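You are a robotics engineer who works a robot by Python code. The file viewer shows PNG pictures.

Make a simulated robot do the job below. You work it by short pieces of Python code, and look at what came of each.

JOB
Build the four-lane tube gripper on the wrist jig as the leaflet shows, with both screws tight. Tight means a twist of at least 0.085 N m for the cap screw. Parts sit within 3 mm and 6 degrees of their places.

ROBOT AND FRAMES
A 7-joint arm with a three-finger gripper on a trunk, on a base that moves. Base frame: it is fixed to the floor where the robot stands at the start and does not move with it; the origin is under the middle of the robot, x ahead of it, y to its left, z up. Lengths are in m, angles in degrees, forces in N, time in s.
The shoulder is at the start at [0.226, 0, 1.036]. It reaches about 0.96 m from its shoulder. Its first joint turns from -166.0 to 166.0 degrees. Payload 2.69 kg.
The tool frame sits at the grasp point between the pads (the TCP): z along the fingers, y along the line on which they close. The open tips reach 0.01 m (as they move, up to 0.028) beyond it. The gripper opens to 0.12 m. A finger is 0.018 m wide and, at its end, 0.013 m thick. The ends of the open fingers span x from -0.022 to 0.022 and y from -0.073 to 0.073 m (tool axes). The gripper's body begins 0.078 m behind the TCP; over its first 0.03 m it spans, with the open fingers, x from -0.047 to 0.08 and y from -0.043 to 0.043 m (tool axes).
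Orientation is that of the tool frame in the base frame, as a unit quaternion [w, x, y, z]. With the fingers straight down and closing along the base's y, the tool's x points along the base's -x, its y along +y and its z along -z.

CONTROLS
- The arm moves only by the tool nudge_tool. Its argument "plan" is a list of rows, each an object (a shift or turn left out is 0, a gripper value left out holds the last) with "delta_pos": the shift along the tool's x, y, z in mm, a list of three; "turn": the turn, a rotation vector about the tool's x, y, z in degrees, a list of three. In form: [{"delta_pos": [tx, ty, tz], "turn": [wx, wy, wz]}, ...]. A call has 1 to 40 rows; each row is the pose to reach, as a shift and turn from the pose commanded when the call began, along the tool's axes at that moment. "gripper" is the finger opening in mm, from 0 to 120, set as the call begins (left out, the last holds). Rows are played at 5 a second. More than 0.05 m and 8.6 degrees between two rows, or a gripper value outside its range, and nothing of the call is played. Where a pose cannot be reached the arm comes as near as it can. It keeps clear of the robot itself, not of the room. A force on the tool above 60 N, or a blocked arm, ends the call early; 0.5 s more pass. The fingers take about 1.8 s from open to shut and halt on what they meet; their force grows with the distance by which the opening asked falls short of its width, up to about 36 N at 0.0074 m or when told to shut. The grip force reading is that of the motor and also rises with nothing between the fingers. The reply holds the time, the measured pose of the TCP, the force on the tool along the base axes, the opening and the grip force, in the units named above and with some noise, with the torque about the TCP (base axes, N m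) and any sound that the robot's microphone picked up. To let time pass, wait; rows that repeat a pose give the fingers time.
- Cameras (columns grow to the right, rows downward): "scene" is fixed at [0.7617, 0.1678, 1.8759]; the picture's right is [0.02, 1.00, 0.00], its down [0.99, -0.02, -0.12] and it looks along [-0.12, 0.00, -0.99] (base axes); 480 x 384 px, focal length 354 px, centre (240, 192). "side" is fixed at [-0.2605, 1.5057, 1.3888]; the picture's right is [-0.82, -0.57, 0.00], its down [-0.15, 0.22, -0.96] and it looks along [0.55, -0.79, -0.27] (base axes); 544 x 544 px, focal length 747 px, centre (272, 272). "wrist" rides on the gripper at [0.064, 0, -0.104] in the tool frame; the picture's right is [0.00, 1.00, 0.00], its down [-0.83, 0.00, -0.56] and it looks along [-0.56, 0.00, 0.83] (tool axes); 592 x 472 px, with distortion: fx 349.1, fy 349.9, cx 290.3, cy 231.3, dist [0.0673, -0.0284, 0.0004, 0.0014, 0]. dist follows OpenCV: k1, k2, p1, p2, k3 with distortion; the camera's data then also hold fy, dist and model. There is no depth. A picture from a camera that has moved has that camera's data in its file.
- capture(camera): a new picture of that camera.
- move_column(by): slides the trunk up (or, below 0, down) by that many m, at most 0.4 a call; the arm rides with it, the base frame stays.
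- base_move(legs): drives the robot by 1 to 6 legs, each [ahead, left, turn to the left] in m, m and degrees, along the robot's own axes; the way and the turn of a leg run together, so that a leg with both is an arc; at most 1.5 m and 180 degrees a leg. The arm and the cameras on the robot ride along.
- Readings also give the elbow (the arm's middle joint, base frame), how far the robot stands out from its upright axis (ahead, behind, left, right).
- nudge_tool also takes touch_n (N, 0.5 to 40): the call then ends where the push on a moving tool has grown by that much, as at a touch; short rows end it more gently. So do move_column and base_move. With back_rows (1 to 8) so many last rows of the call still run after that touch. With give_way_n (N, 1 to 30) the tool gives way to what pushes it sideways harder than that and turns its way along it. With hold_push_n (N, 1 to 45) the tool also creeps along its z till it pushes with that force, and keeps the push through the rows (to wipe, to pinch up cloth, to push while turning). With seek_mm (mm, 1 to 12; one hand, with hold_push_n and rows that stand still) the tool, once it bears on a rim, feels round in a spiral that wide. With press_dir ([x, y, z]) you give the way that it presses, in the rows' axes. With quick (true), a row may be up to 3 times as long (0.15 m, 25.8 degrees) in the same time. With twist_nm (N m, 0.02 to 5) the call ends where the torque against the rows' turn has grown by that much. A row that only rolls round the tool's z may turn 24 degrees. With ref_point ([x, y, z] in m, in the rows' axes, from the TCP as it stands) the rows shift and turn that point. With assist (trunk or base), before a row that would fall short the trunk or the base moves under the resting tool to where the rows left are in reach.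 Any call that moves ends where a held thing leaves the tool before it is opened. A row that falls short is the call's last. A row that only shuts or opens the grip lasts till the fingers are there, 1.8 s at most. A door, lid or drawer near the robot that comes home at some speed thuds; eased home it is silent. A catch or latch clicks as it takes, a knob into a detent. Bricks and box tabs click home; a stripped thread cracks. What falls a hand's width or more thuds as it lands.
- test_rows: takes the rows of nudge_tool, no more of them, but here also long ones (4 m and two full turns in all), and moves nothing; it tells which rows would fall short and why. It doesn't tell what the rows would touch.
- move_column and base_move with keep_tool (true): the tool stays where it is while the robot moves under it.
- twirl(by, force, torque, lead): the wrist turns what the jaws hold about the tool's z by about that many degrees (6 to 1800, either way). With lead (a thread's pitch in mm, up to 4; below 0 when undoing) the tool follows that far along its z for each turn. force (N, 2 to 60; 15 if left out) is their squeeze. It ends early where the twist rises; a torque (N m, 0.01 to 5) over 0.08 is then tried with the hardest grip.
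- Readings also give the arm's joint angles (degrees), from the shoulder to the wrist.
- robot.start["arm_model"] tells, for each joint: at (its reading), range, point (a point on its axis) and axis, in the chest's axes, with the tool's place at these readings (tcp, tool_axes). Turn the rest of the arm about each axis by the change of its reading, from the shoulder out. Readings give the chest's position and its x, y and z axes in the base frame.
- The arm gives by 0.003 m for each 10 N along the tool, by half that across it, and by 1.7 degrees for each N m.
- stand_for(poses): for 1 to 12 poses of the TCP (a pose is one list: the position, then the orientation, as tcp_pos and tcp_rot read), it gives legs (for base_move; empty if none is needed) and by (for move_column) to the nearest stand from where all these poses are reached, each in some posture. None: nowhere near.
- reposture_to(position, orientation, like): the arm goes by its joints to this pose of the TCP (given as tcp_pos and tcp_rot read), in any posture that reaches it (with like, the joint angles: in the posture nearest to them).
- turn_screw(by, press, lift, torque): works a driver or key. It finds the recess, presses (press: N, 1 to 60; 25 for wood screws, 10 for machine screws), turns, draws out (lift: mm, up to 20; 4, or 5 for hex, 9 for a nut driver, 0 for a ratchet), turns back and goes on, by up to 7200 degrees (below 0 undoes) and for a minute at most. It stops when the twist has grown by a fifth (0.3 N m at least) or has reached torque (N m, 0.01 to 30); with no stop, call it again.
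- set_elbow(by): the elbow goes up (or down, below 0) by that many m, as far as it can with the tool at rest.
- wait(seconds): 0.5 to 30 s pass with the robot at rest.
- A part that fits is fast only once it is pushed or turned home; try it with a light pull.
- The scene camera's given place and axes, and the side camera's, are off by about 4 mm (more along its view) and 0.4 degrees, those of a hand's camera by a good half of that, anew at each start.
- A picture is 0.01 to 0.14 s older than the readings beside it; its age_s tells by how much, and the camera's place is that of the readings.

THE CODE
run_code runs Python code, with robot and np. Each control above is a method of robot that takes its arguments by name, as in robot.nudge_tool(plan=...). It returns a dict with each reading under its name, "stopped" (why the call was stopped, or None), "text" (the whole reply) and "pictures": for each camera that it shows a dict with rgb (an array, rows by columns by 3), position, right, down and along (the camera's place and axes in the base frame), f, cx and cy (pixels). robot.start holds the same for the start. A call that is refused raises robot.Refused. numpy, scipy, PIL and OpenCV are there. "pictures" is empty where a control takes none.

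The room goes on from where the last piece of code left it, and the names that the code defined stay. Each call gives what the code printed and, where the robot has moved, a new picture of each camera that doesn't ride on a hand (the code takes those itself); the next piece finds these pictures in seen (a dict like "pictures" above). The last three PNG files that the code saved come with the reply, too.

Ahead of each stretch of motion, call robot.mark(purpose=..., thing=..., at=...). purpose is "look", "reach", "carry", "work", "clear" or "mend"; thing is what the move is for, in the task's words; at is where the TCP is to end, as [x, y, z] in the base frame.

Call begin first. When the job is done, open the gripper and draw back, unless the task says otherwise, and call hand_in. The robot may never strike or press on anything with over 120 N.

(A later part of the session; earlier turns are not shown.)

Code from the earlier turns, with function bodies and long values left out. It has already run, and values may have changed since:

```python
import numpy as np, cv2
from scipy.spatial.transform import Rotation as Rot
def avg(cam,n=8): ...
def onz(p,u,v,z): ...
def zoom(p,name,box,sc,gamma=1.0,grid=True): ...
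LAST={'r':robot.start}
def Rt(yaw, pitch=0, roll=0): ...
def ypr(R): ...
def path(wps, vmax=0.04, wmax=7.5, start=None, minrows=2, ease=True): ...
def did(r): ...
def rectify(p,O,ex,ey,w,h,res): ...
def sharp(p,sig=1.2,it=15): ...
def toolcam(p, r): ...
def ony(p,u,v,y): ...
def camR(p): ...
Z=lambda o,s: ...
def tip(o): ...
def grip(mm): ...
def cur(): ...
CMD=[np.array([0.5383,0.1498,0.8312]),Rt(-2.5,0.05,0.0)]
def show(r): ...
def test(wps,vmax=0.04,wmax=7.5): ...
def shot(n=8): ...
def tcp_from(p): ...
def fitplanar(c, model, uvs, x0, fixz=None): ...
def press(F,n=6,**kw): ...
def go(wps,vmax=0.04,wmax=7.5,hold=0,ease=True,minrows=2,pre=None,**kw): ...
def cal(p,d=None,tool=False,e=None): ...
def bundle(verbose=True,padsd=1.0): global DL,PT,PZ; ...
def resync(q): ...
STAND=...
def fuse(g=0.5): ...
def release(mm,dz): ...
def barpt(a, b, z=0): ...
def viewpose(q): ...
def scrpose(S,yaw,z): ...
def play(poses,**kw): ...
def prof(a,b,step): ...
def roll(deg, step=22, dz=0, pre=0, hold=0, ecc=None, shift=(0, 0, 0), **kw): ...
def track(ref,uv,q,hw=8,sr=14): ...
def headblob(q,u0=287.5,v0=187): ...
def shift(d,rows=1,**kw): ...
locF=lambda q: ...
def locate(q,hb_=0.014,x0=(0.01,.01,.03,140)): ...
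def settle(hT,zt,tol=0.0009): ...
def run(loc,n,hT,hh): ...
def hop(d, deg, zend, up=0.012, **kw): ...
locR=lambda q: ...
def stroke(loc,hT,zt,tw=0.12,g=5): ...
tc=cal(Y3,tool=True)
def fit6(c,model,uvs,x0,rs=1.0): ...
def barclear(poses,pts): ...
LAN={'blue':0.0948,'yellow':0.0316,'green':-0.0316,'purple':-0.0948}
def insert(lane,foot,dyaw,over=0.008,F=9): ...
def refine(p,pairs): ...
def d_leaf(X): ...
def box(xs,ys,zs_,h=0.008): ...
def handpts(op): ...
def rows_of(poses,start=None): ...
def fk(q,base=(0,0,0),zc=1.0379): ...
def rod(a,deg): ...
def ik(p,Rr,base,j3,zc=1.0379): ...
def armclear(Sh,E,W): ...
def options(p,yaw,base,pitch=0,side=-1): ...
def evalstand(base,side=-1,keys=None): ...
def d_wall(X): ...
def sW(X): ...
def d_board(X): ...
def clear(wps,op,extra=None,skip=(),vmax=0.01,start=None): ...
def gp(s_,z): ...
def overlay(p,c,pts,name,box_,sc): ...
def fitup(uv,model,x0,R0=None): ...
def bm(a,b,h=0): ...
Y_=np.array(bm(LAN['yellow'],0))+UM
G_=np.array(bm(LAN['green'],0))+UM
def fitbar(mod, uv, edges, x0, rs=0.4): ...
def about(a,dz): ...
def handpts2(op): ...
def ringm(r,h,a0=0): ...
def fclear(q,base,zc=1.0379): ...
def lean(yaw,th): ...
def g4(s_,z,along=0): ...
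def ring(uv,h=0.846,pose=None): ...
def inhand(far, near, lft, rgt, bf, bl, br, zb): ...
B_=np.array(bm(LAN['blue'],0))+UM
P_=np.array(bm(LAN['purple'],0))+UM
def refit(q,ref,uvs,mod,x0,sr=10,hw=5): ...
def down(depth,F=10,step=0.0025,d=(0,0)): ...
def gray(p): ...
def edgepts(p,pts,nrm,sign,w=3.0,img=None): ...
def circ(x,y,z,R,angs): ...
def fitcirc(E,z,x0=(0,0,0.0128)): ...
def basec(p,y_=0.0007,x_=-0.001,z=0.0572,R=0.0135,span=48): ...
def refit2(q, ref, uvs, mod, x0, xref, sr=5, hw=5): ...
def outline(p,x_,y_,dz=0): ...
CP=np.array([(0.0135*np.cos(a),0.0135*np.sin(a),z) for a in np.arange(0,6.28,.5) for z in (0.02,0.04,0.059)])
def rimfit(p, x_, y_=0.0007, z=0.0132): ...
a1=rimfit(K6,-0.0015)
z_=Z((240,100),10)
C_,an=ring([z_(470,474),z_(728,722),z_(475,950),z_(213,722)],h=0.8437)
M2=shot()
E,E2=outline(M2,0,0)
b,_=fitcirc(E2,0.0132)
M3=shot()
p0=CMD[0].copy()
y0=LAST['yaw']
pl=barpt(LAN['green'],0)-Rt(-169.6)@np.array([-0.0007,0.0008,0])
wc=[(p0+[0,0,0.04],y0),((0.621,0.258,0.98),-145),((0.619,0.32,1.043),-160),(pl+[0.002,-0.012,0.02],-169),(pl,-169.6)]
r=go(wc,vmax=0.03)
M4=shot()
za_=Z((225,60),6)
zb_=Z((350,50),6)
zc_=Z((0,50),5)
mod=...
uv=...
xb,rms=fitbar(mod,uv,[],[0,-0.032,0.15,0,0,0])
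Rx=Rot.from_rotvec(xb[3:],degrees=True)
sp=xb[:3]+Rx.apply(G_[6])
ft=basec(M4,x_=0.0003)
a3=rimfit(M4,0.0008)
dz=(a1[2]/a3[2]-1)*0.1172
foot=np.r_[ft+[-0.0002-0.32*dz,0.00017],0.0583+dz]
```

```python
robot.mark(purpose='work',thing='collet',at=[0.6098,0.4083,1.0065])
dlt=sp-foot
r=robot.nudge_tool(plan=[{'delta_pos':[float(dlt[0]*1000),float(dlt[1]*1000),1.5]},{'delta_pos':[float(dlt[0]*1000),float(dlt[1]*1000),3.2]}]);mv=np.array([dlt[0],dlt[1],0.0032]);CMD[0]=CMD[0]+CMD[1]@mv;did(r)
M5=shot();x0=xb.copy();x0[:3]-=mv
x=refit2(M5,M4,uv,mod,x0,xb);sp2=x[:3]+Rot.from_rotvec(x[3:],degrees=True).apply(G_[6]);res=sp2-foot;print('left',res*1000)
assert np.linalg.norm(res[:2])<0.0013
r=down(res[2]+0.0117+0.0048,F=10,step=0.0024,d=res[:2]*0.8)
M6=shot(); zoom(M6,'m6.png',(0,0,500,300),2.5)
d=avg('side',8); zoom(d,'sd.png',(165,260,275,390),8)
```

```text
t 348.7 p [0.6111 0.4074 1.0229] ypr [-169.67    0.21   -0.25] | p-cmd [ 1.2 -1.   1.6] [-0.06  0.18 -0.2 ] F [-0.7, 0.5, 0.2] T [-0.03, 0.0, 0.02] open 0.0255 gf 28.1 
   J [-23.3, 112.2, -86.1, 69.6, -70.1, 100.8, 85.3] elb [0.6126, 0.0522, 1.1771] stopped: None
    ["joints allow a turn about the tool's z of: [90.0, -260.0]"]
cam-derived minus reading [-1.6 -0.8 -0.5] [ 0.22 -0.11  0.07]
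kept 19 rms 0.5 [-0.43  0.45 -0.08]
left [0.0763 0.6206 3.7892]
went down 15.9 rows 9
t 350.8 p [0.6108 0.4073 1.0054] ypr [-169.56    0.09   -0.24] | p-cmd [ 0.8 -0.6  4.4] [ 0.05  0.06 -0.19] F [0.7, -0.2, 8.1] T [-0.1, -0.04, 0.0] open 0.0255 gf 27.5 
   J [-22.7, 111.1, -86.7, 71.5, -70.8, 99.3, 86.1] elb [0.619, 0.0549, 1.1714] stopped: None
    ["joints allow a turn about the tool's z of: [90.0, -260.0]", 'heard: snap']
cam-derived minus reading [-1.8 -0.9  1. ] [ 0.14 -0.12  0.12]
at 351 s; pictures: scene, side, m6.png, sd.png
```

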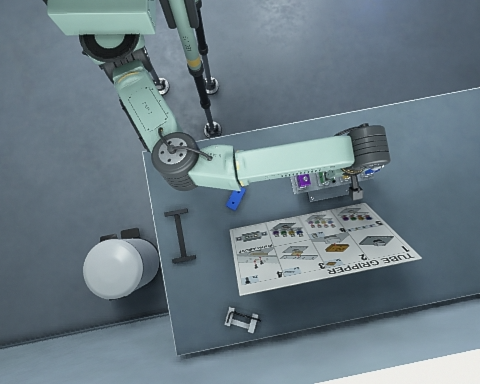

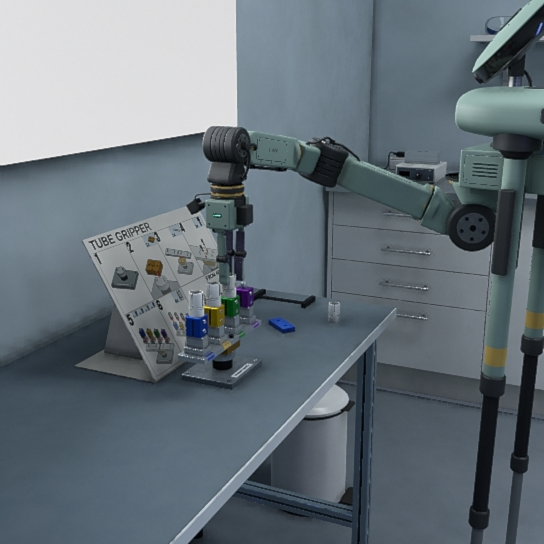

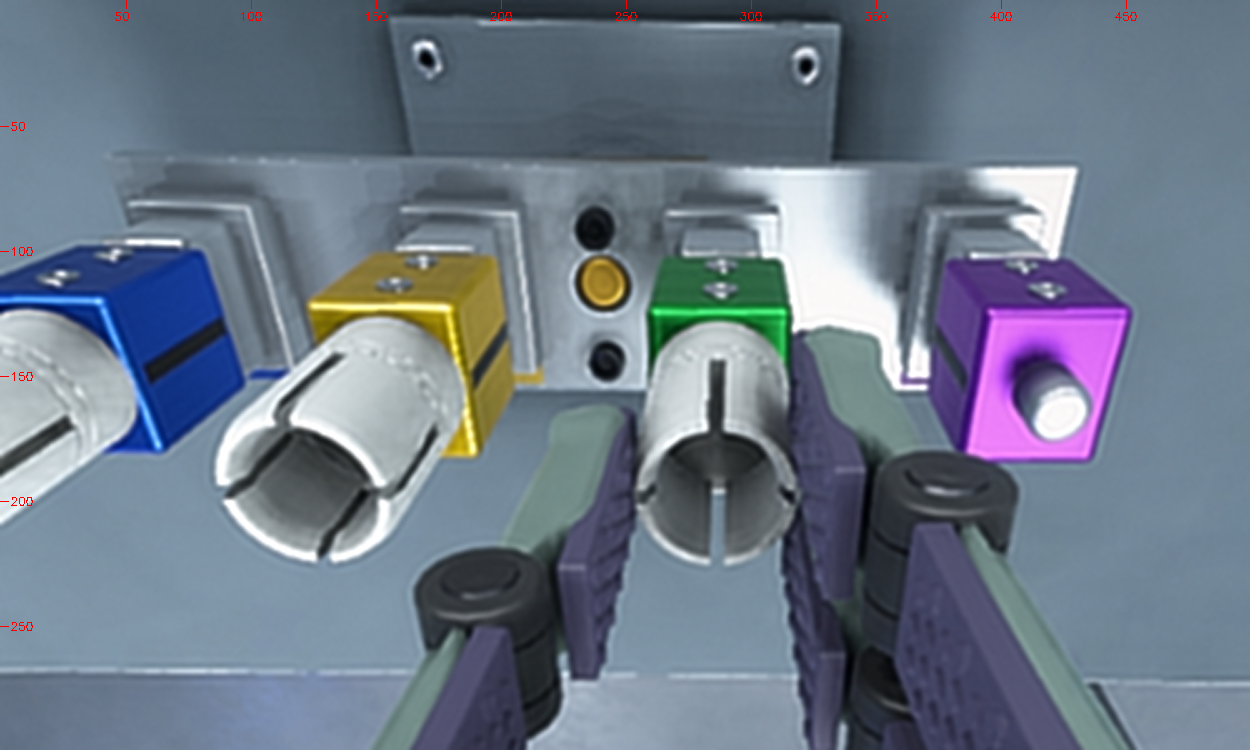

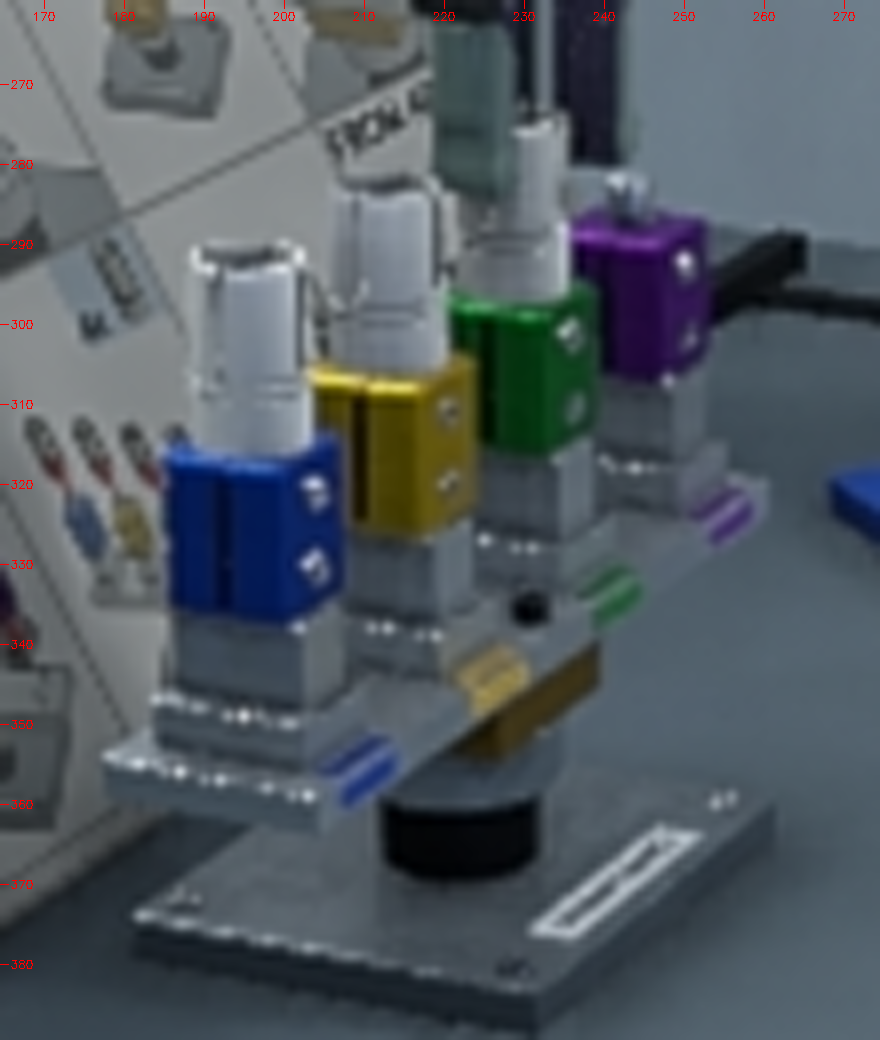

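```python
robot.mark(purpose='clear',thing='collet',at=[0.61,0.407,1.04])
r=shift([0,0,-0.0045],rows=4,gripper=44); fuse(0.5)
assert r['opening']>0.038
STAND['cgreen']=(0.6099,0.4064,0.992);STAND.pop('green')
p0=CMD[0].copy();C1=np.array([0.5815,0.051,0])
w1=[(p0+[0,0,0.034],LAST['yaw']),((0.606,0.32,1.035),-165),((0.595,0.17,0.975),-154),(C1+[0,0.008,0.91],-147),(C1+[0,0,0.883],-146.4)]
ok=test(w1,vmax=0.032);clear(w1,0.044,skip=('cgreen',))
assert ok
robot.mark(purpose='reach',thing='collet',at=[0.5815,0.051,0.856])
r=go(w1,vmax=0.032); fuse(0.5)
N1=shot(); zoom(N1,'n1.png',(240,100,330,215),10,gamma=0.9)
```

```text
t 351.7 p [0.6111 0.4077 1.0049] ypr [-169.56   -0.02   -0.23] | p-cmd [ 1.1 -0.2 -0.6] [ 0.05 -0.05 -0.18] F [-0.7, -0.2, -0.4] T [-0.01, -0.01, 0.0] open 0.0444 gf 0.1 
   J [-22.7, 111.2, -86.8, 71.5, -70.8, 99.3, 86.1] elb [0.6183, 0.0514, 1.1693] stopped: None
    ['mean force: [-0.4, -0.29, -0.41]', "joints allow a turn about the tool's z of: [90.0, -260.0]"]
fused by [ 0.1 -0.3 -0.1] -> [0.6101 0.4076 1.0054] [-169.58    0.02   -0.07]
16 rows: every row is in reach
{'leaf': 0.147, 'board': 0.315, 'zmin': 0.855, 'purple': 0.025, 'c1': 0.011, 'cyellow': 0.013} leaf at [0.61  0.408 1.009] [0.022 0.036 0.028] board at [0.61  0.408 1.037] [ 0.086  0.013 -0.13 ]
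t 355.4 p [0.5827 0.0501 0.8837] ypr [-146.54    0.07    0.22] | p-cmd [ 1.2 -0.9  0.7] [-0.14  0.07  0.22] F [-0.2, 0.2, 0.0] T [-0.03, 0.01, 0.0] open 0.0444 gf 0.1 
   J [38.6, 94.9, -75.7, 139.2, -75.9, 95.7, 68.4] elb [0.6211, -0.3066, 1.0747] stopped: None
    ["joints allow a turn about the tool's z of: [110.0, -240.0]"]
fused by [ 0.1 -0.9  0.5] -> [0.5816 0.0501 0.8835] [-146.41    0.02    0.05]
cam-derived minus reading [-1.9 -1.8  0.5] [ 0.23  0.01 -0.05]
at 355 s; pictures: scene, side, n1.png
```

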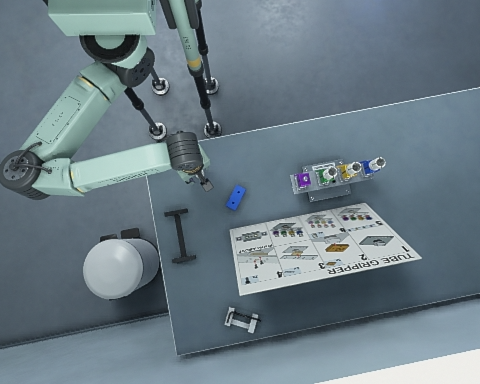

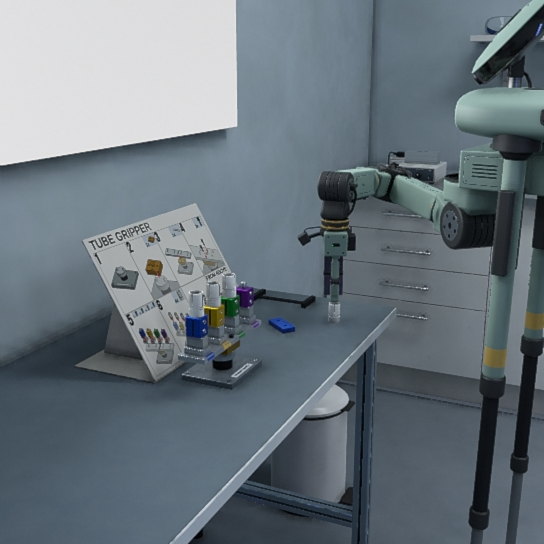

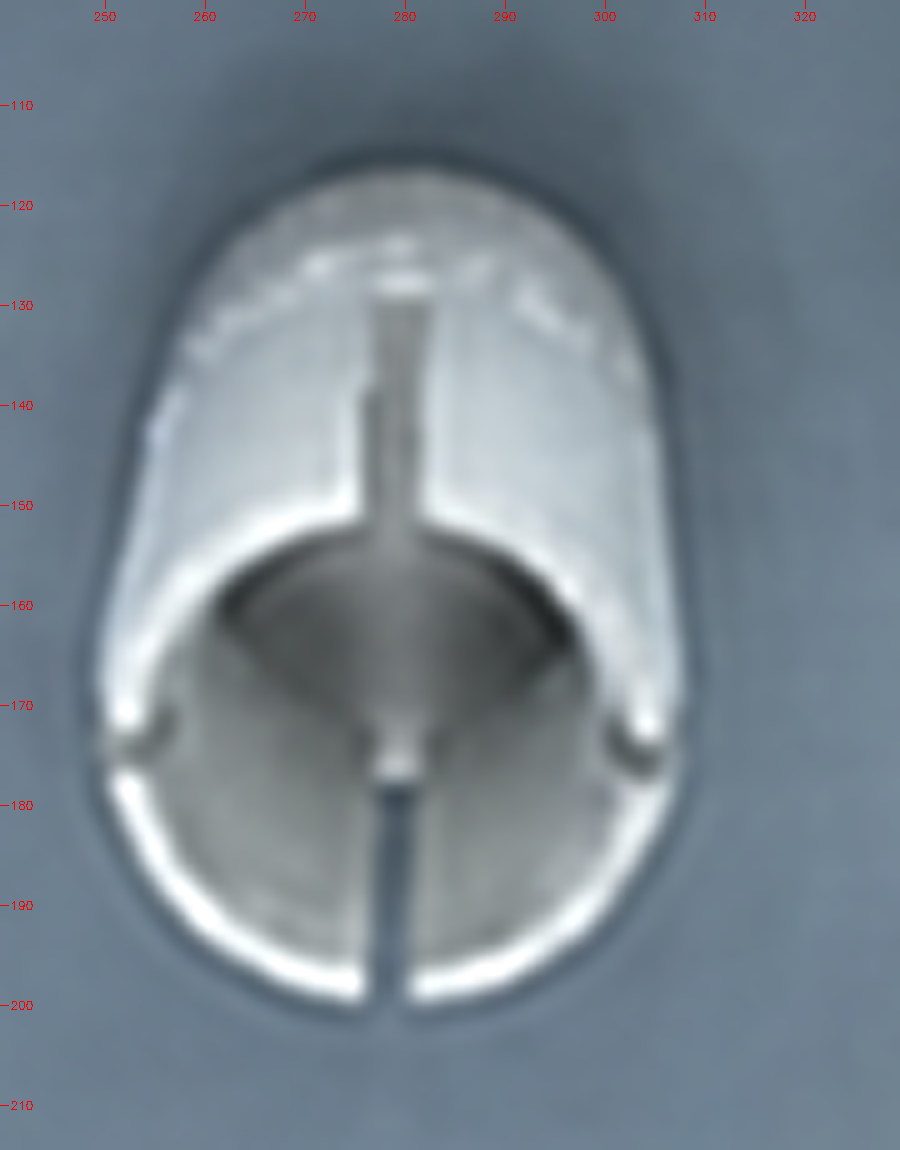

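```python
z_=Z((240,100),10)
C_,an=ring([z_(392,505),z_(648,762),z_(388,985),z_(126,752)],h=0.8437)
r=go([(np.r_[C_[:2],0.8548],an-180)],vmax=0.012,ease=False,minrows=3)
assert not r['stopped']
N2=shot();E,E2=outline(N2,0,0)
b,_=fitcirc(E2,0.0132);assert abs(b[0])<3 and abs(b[1])<3
r=grip(18)
N3=shot(); zoom(N3,'n3.png',(225,105,345,255),7,gamma=0.9);ft=basec(N3,x_=b[0]/1000);a4=rimfit(N3,b[0]/1000);dz=(a1[2]/a4[2]-1)*0.1172;print('deeper',dz*1000)
p0=CMD[0].copy();y0=LAST['yaw'];pl=barpt(LAN['purple'],0)-Rt(-169.6)@np.array([ft[0]-0.0002-0.32*dz,0.0009,0]);pl[2]=1.0195+dz
wc=[(p0+[0,0,0.025],y0),((0.596,0.14,0.955),-153),((0.614,0.28,1.03),-165),(pl+[0,-0.008,0.014],-169.3),(pl,-169.6)]
ok=test(wc,vmax=0.03);clear(wc,0.026,extra=CP+[0,0,dz],skip=('c1',))
```

```text
centre [0.5786 0.0516 0.8437] r [0.0117 0.0116 0.0116 0.0118] slots 32.7
t 356.4 p [0.5797 0.0515 0.8534] ypr [-147.48   -0.06   -0.22] | p-cmd [ 1.1 -0.1 -1.4] [-0.16 -0.06 -0.22] F [-0.5, -0.6, -0.1] T [0.02, 0.0, -0.01] open 0.0444 gf 0.1 
   J [38.5, 93.2, -80.7, 140.7, -80.7, 93.2, 70.2] elb [0.6252, -0.3072, 1.0604] stopped: None
    ["joints allow a turn about the tool's z of: [100.0, -240.0]"]
cam-derived minus reading [-2.5 -0.5  0.2] [ 0.17 -0.05 -0.05]
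base [-1.78  0.8  13.79] 0.09 rim [-0.42  0.22 12.98] 0.79
t 357.6 p [0.5796 0.0517 0.8534] ypr [-147.48   -0.06   -0.22] | p-cmd [ 1.   0.1 -1.4] [-0.16 -0.06 -0.22] F [0.1, -0.2, -0.4] T [-0.04, 0.0, 0.0] open 0.0256 gf 34.8 
   J [38.5, 93.2, -80.7, 140.7, -80.8, 93.2, 70.2] elb [0.6252, -0.3072, 1.0604] stopped: None
    ['mean force: [0.14, 0.28, -0.24]', "joints allow a turn about the tool's z of: [100.0, -240.0]"]
cam-derived minus reading [-2.5 -0.6  0.2] [ 0.17 -0.07 -0.05]
collet foot [-1.58  0.94] scatter 0.03
rim [-1.37  0.69] scale 1.0263 scatter 0.032
deeper -0.9870879208780212
15 rows: every row is in reach
{'leaf': 0.143, 'board': 0.315, 'zmin': 0.801, 'purple': 0.003, 'cgreen': 0.022} leaf at [0.623 0.345 1.019] [0.014 0.    0.058] board at [0.623 0.342 1.027] [ 0.086  0.013 -0.13 ]
at 358 s; pictures: scene, side, n3.png
```

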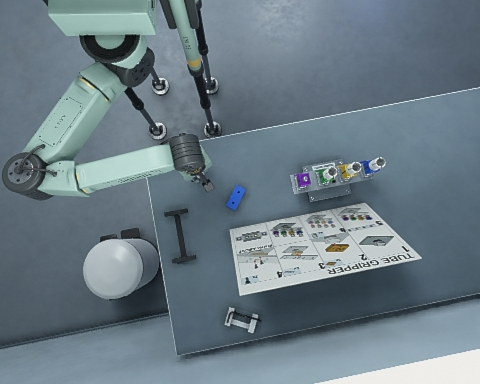

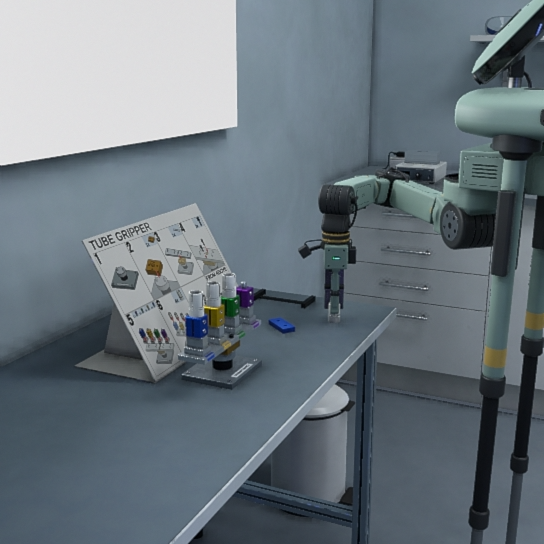

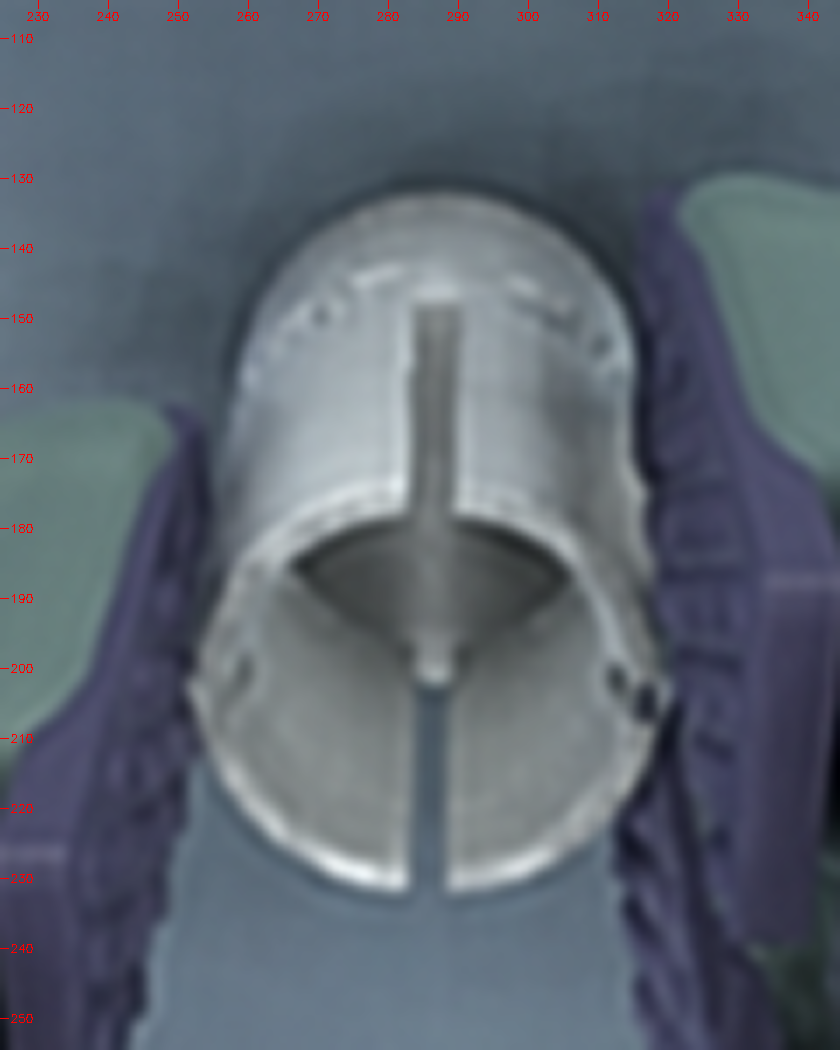

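```python
fuse(0.5);p0=CMD[0].copy();pl[2]=1.0195
wc=[(p0+[0,0,0.025],y0),((0.596,0.14,0.955),-153),((0.614,0.28,1.03),-165),(pl+[0,-0.008,0.014],-169.3),(pl,-169.6)]
robot.mark(purpose='carry',thing='collet',at=[float(pl[0]),float(pl[1]),1.002])
r=go(wc,vmax=0.03); fuse(0.5); STAND.pop('c1')
N4=shot(); zoom(N4,'a.png',(225,55,345,255),6);zoom(N4,'c.png',(0,50,240,220),5);zoom(N4,'b.png',(40,0,280,70),5)
```

```text
fused by [-0.1 -0.1 -0.7] -> [0.5785 0.0515 0.8541] [-147.34   -0.02   -0.06]
t 361.1 p [0.6236 0.3451 1.0191] ypr [-169.56   -0.1     0.12] | p-cmd [ 1.  -0.3 -0.4] [ 0.04 -0.1   0.12] F [0.9, 0.0, 0.3] T [-0.02, -0.02, -0.03] open 0.0256 gf 34.1 
   J [-11.7, 112.9, -82.7, 82.6, -68.1, 99.6, 87.3] elb [0.6379, -0.0072, 1.1798] stopped: None
    ["joints allow a turn about the tool's z of: [90.0, -260.0]"]
fused by [-0.   0.  -0.3] -> [0.6226 0.3454 1.0192] [-169.59   -0.05    0.  ]
cam-derived minus reading [-2.   0.7 -0.3] [ 0.01 -0.19 -0.24]
at 361 s; pictures: scene, side, a.png, c.png, b.png
```

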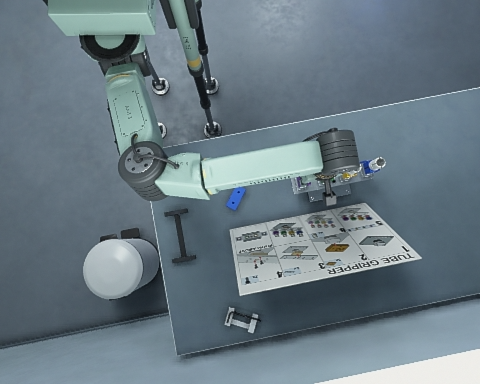

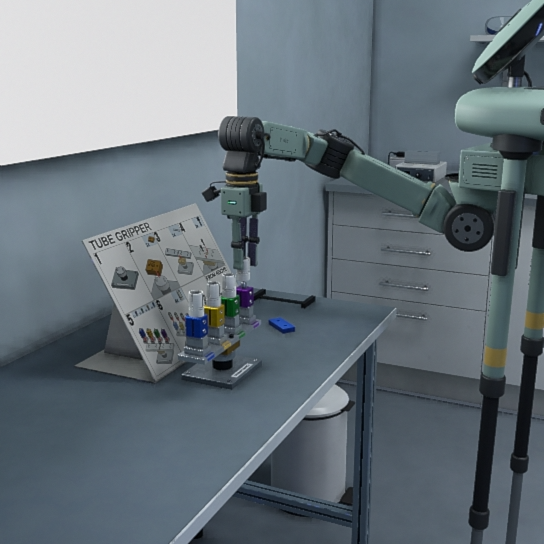

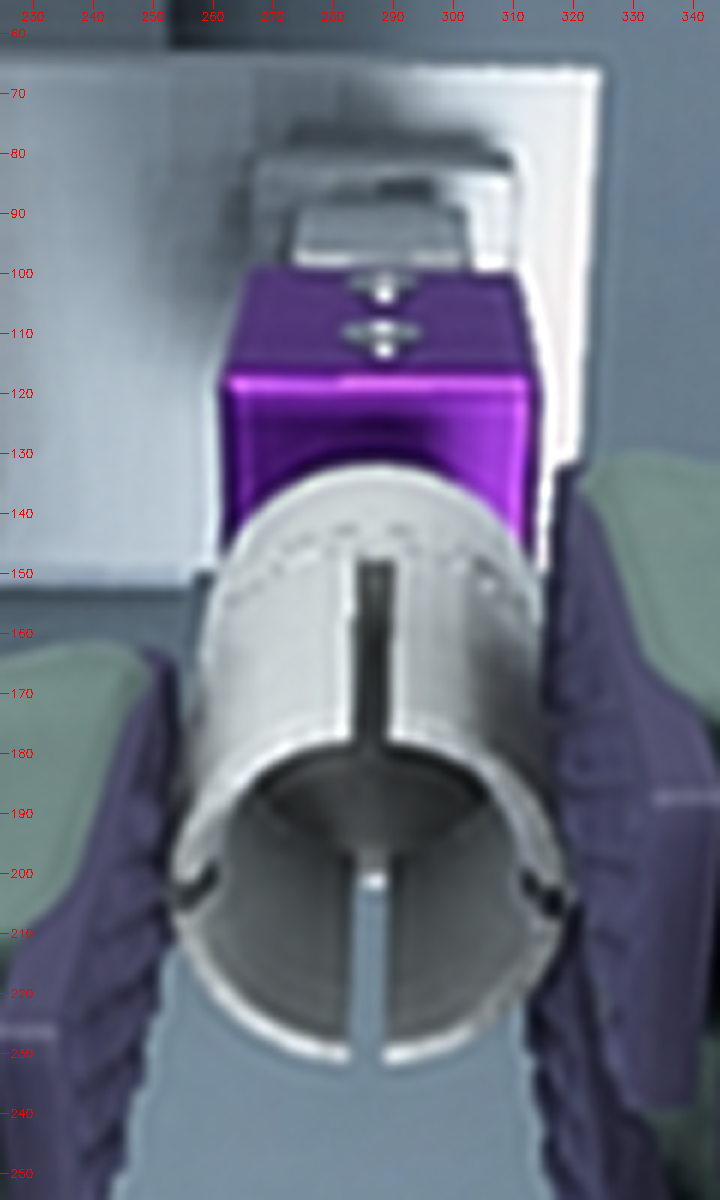

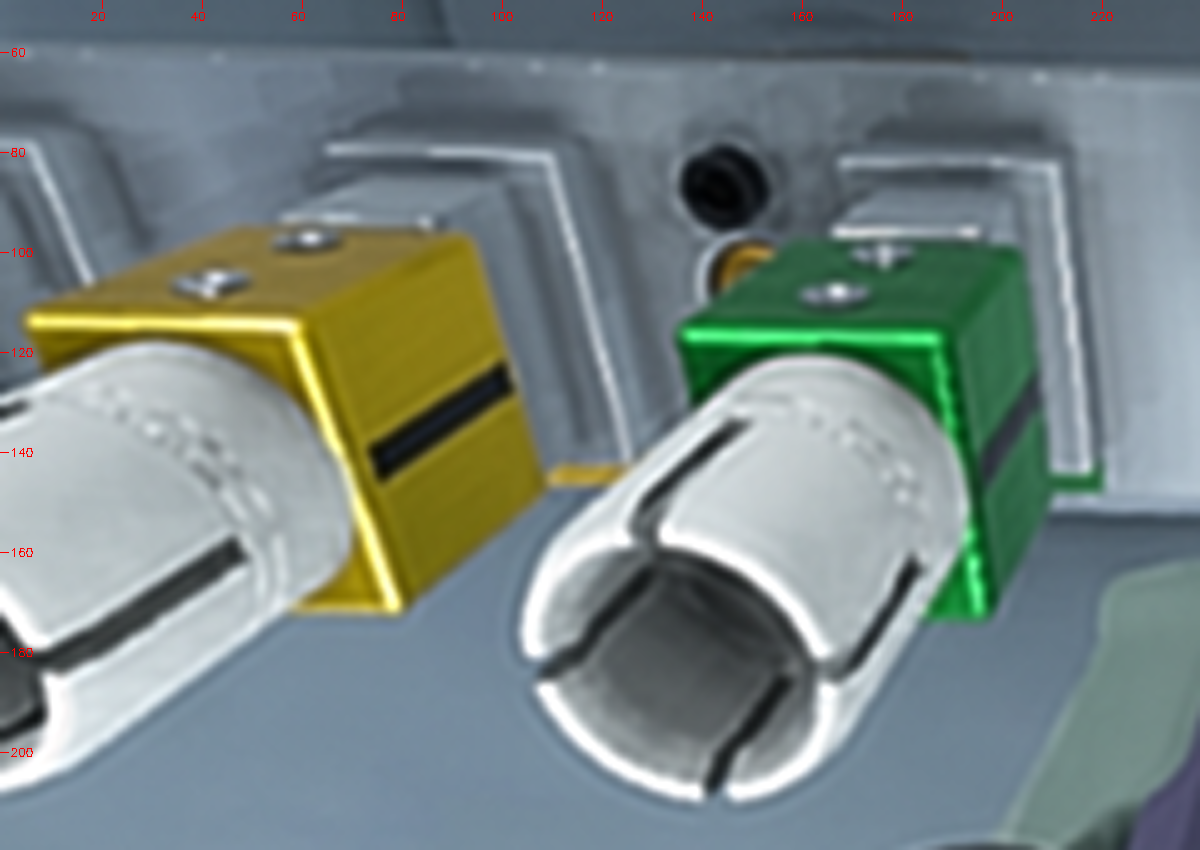

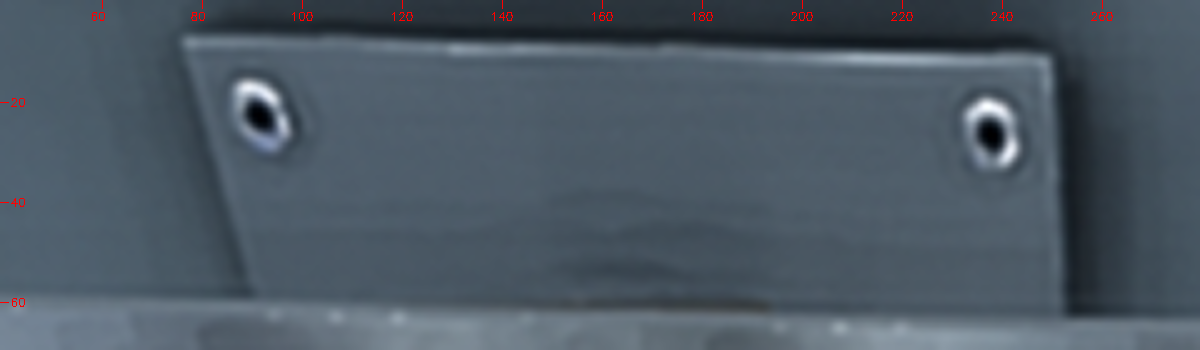

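```python
za_=Z((225,55),6);zc_=Z((0,50),5);zb_=Z((40,0),5)
mod=[P_[0],P_[1],P_[2],P_[3],bm(-.118,-.028),G_[0],G_[1],G_[2],G_[3],G_[4],Y_[0],Y_[1],Y_[2],Y_[3],Y_[4]]
uv=[za_(253,171),za_(518,174),za_(220,381),za_(541,382),za_(601,70),zc_(837,161),zc_(1061,166),zc_(679,334),zc_(950,337),zc_(992,618),zc_(325,148),zc_(553,157),zc_(24,318),zc_(303,324),zc_(406,612)]
xb,rms=fitbar(mod,uv,[],[0,-0.095,0.146,0,0,0]);print(xb[:3]*1000,xb[3:],rms)
Rx=Rot.from_rotvec(xb[3:],degrees=True);sp=xb[:3]+Rx.apply(P_[6]);print('spigot top',sp*1000)
ft=basec(N4,x_=-0.0015);a4=rimfit(N4,-0.0014);dz=(a1[2]/a4[2]-1)*0.1172;print('deeper',dz*1000)
foot=np.r_[ft+[-0.0002-0.32*dz,0.00017],0.0583+dz];print('foot',foot*1000,'shift',(sp-foot)*1000)
A_=onz(tc,*zb_(259,116),0.208);B2_=onz(tc,*zb_(991,135),0.208);e_=B2_-A_;print('jig angle',np.degrees(np.arctan2(-e_[0],e_[1])).round(2),np.linalg.norm(e_),(A_+B2_)/2)
```

```text
[0.1, 0.3, -0.0, 0.2, 0.3, -0.3, -0.2, -0.1, -0.0, 0.1, -0.2, -0.0, -0.4, -0.1, -0.3, -0.7, -0.5, -0.3, 0.3, 1.3, -0.1, 0.1, -0.1, -0.5, 0.1, -0.3, 0.1, -0.4, 0.9, 0.9]
[ -1.9883 -93.672  146.6458] [-0.1048  0.2131 -0.004 ] 0.43294569232469626
spigot top [-2.2914  0.9757 63.2731]
collet foot [-1.43  0.83] scatter 0.04
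rim [-1.4   0.73] scale 1.0252 scatter 0.072
deeper -0.8568595836600843
foot [-1.3594  1.0031 57.4431] shift [-0.932  -0.0274  5.83  ]
jig angle 0.17 0.11011790150148452 [ 0.0434 -0.0935  0.208 ]
at 361 s; pictures: none, as the robot has not moved
```

```python
robot.mark(purpose='work',thing='collet',at=[0.6217,0.3452,1.002])
r=down(0.00583+0.0117+0.0045,F=10,step=0.0022,d=(-0.0009,0.0))
N5=shot(); zoom(N5,'n5.png',(0,0,420,300),2.8)
d=avg('side',8); zoom(d,'sd.png',(165,250,275,390),8)
```

```text
went down 16.6 rows 11
t 363.5 p [0.6228 0.3464 1.0026] ypr [-169.67   -0.11    0.01] | p-cmd [1.1 1.1 5.4] [-0.09 -0.06  0.01] F [1.8, -2.9, 9.1] T [0.01, -0.03, 0.02] open 0.0256 gf 34.1 
   J [-11.3, 111.8, -83.6, 84.5, -68.9, 97.9, 88.2] elb [0.6388, -0.0086, 1.1735] stopped: None
    ["joints allow a turn about the tool's z of: [90.0, -260.0]", 'heard: snap']
cam-derived minus reading [-3.5 -1.5 -1.3] [ 0.09 -0.12 -0.03]
at 364 s; pictures: scene, side, n5.png, sd.png
```

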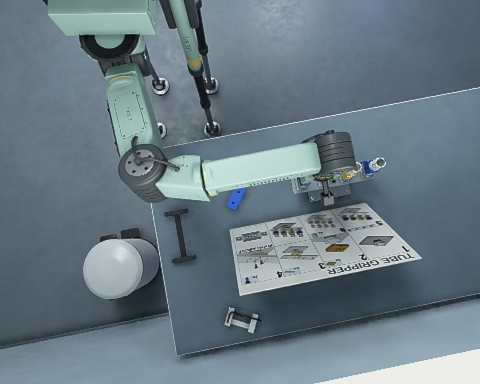

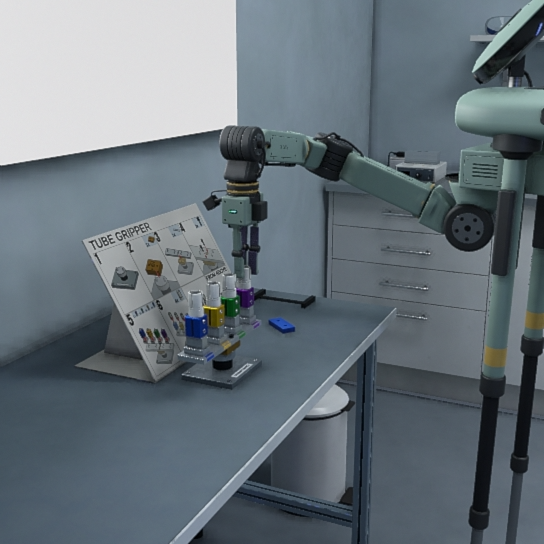

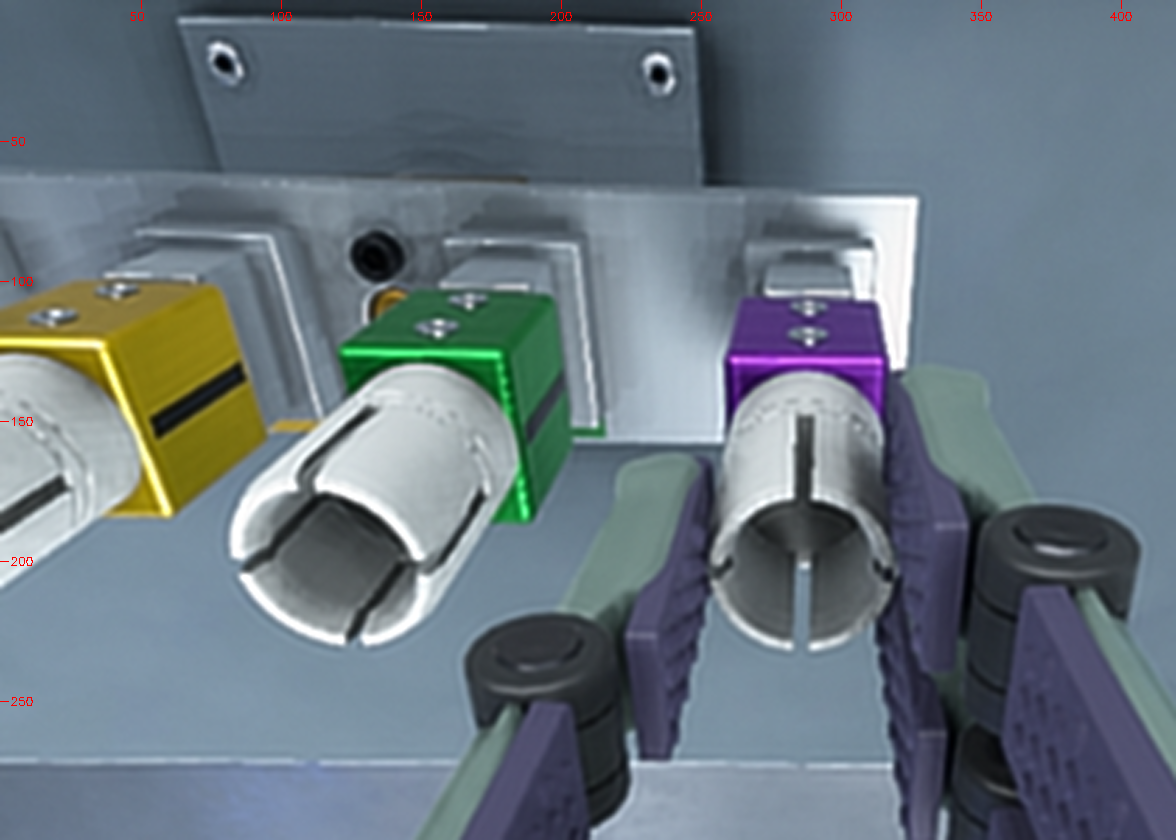

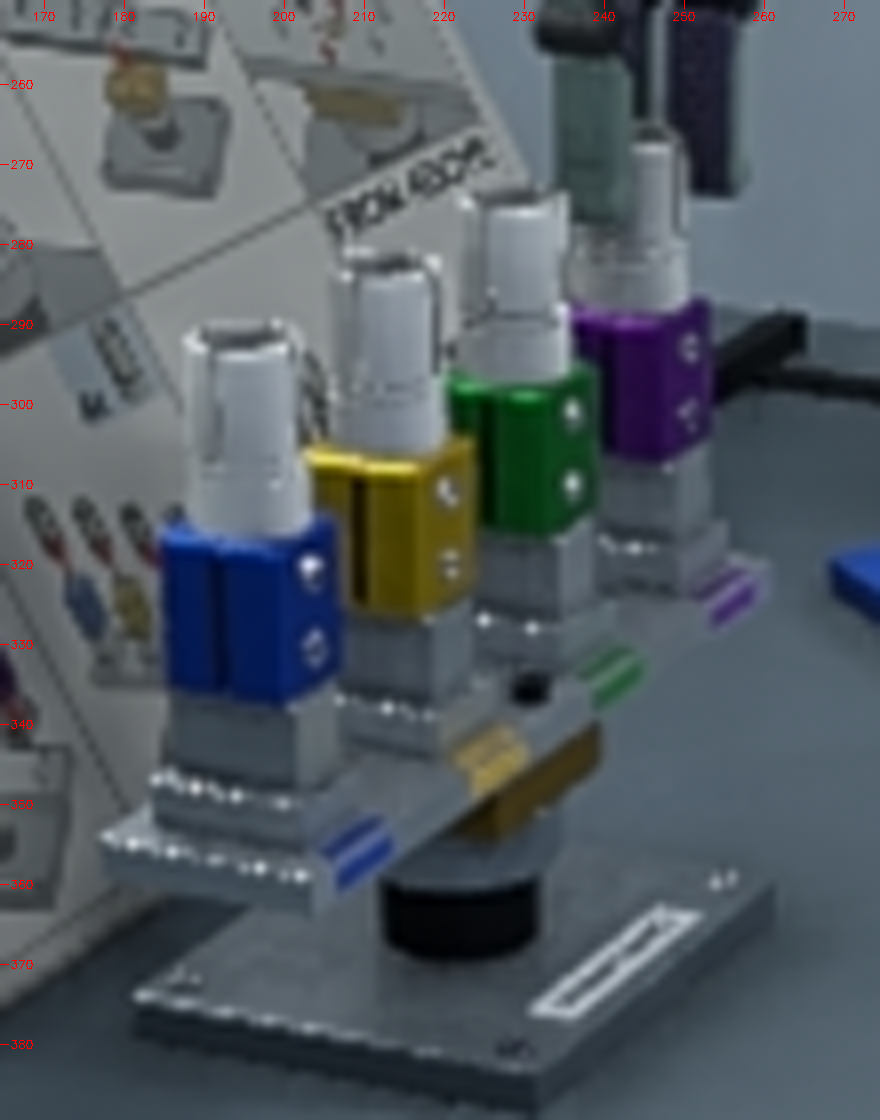

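```python
x0=xb.copy();x0[:3]+=[0.0008,0,-0.0172]
x=refit2(N5,N4,uv,mod,x0,xb);print(x[:3]*1000,x[3:])
t1=track(N4,zb_(259,116),N5,hw=7,sr=18)[0];t2=track(N4,zb_(991,135),N5,hw=7,sr=18)[0];print(t1,t2)
A_=onz(tc,*t1,0.191);B2_=onz(tc,*t2,0.191);e_=B2_-A_;print('jig angle',np.degrees(np.arctan2(-e_[0],e_[1])).round(2),np.linalg.norm(e_),(A_+B2_)/2)
```

```text
kept 14 rms 0.6 [-0.06  0.1   0.25]
[ -0.866  -93.7316 129.0271] [-0.0631  0.1013  0.2537]
[79.3964 22.0111] [234.8607  26.0476]
jig angle 0.16 0.11036977039976979 [ 0.0448 -0.0935  0.191 ]
at 364 s; pictures: none, as the robot has not moved
```

```python
robot.mark(purpose='clear',thing='collet',at=[0.53,0.22,1.08])
r=shift([0,0,-0.0048],rows=4,gripper=44); fuse(0.5)
assert r['opening']>0.038
N6=shot(); zoom(N6,'n6.png',(0,0,420,300),2.8)
STAND['cpurple']=(0.621,0.3445,0.992);STAND.pop('purple')
p0=CMD[0].copy()
wo=[(p0+[0,0,0.035],LAST['yaw']),((0.60,0.305,1.07),-169.6),((0.56,0.19,1.075),-169.6)]
ok=test(wo,vmax=0.03);clear(wo,0.044,skip=('cpurple',))
assert ok
robot.mark(purpose='clear',thing='tube gripper',at=[0.56,0.19,1.075])
r=go(wo,vmax=0.03)
d=avg('side',16); zoom(d,'sd.png',(165,250,275,390),8)
s=avg('scene',16); zoom(s,'sc.png',(280,140,400,215),10)
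```

```text
t 364.4 p [0.6217 0.3476 1.0028] ypr [-169.67   -0.11    0.01] | p-cmd [-0.   2.3  0.8] [-0.09 -0.06  0.01] F [-0.1, -0.1, 0.5] T [0.02, -0.01, 0.0] open 0.0445 gf 0.1 
   J [-11.4, 111.8, -83.6, 84.5, -68.9, 97.9, 88.2] elb [0.6388, -0.0086, 1.1735] stopped: None
    ['mean force: [0.04, -0.2, 0.26]', "joints allow a turn about the tool's z of: [90.0, -260.0]"]
fused by [-0.6  0.4  0.4] -> [0.6212 0.3457 1.0023] [-169.58   -0.07   -0.  ]
cam-derived minus reading [-2.2 -3.  -0.2] [ 0.24 -0.07 -0.04]
10 rows: every row is in reach
{'leaf': 0.146, 'board': 0.315, 'zmin': 0.979, 'cgreen': 0.013} leaf at [0.621 0.346 1.006] [0.022 0.036 0.028] board at [0.621 0.346 1.034] [ 0.086  0.013 -0.13 ]
t 366.8 p [0.562  0.1892 1.076 ] ypr [-169.79   -0.      0.  ] | p-cmd [ 2.  -0.8  1. ] [-0.19  0.    0.  ] F [-0.5, -0.1, -0.3] T [-0.01, 0.01, 0.0] open 0.0445 gf 0.1 
   J [12.7, 115.8, -63.3, 109.9, -55.8, 103.4, 97.4] elb [0.6369, -0.1499, 1.2076] stopped: None
    ["joints allow a turn about the tool's z of: [80.0, -270.0]"]
at 367 s; pictures: scene, side, n6.png, sd.png, sc.png
```

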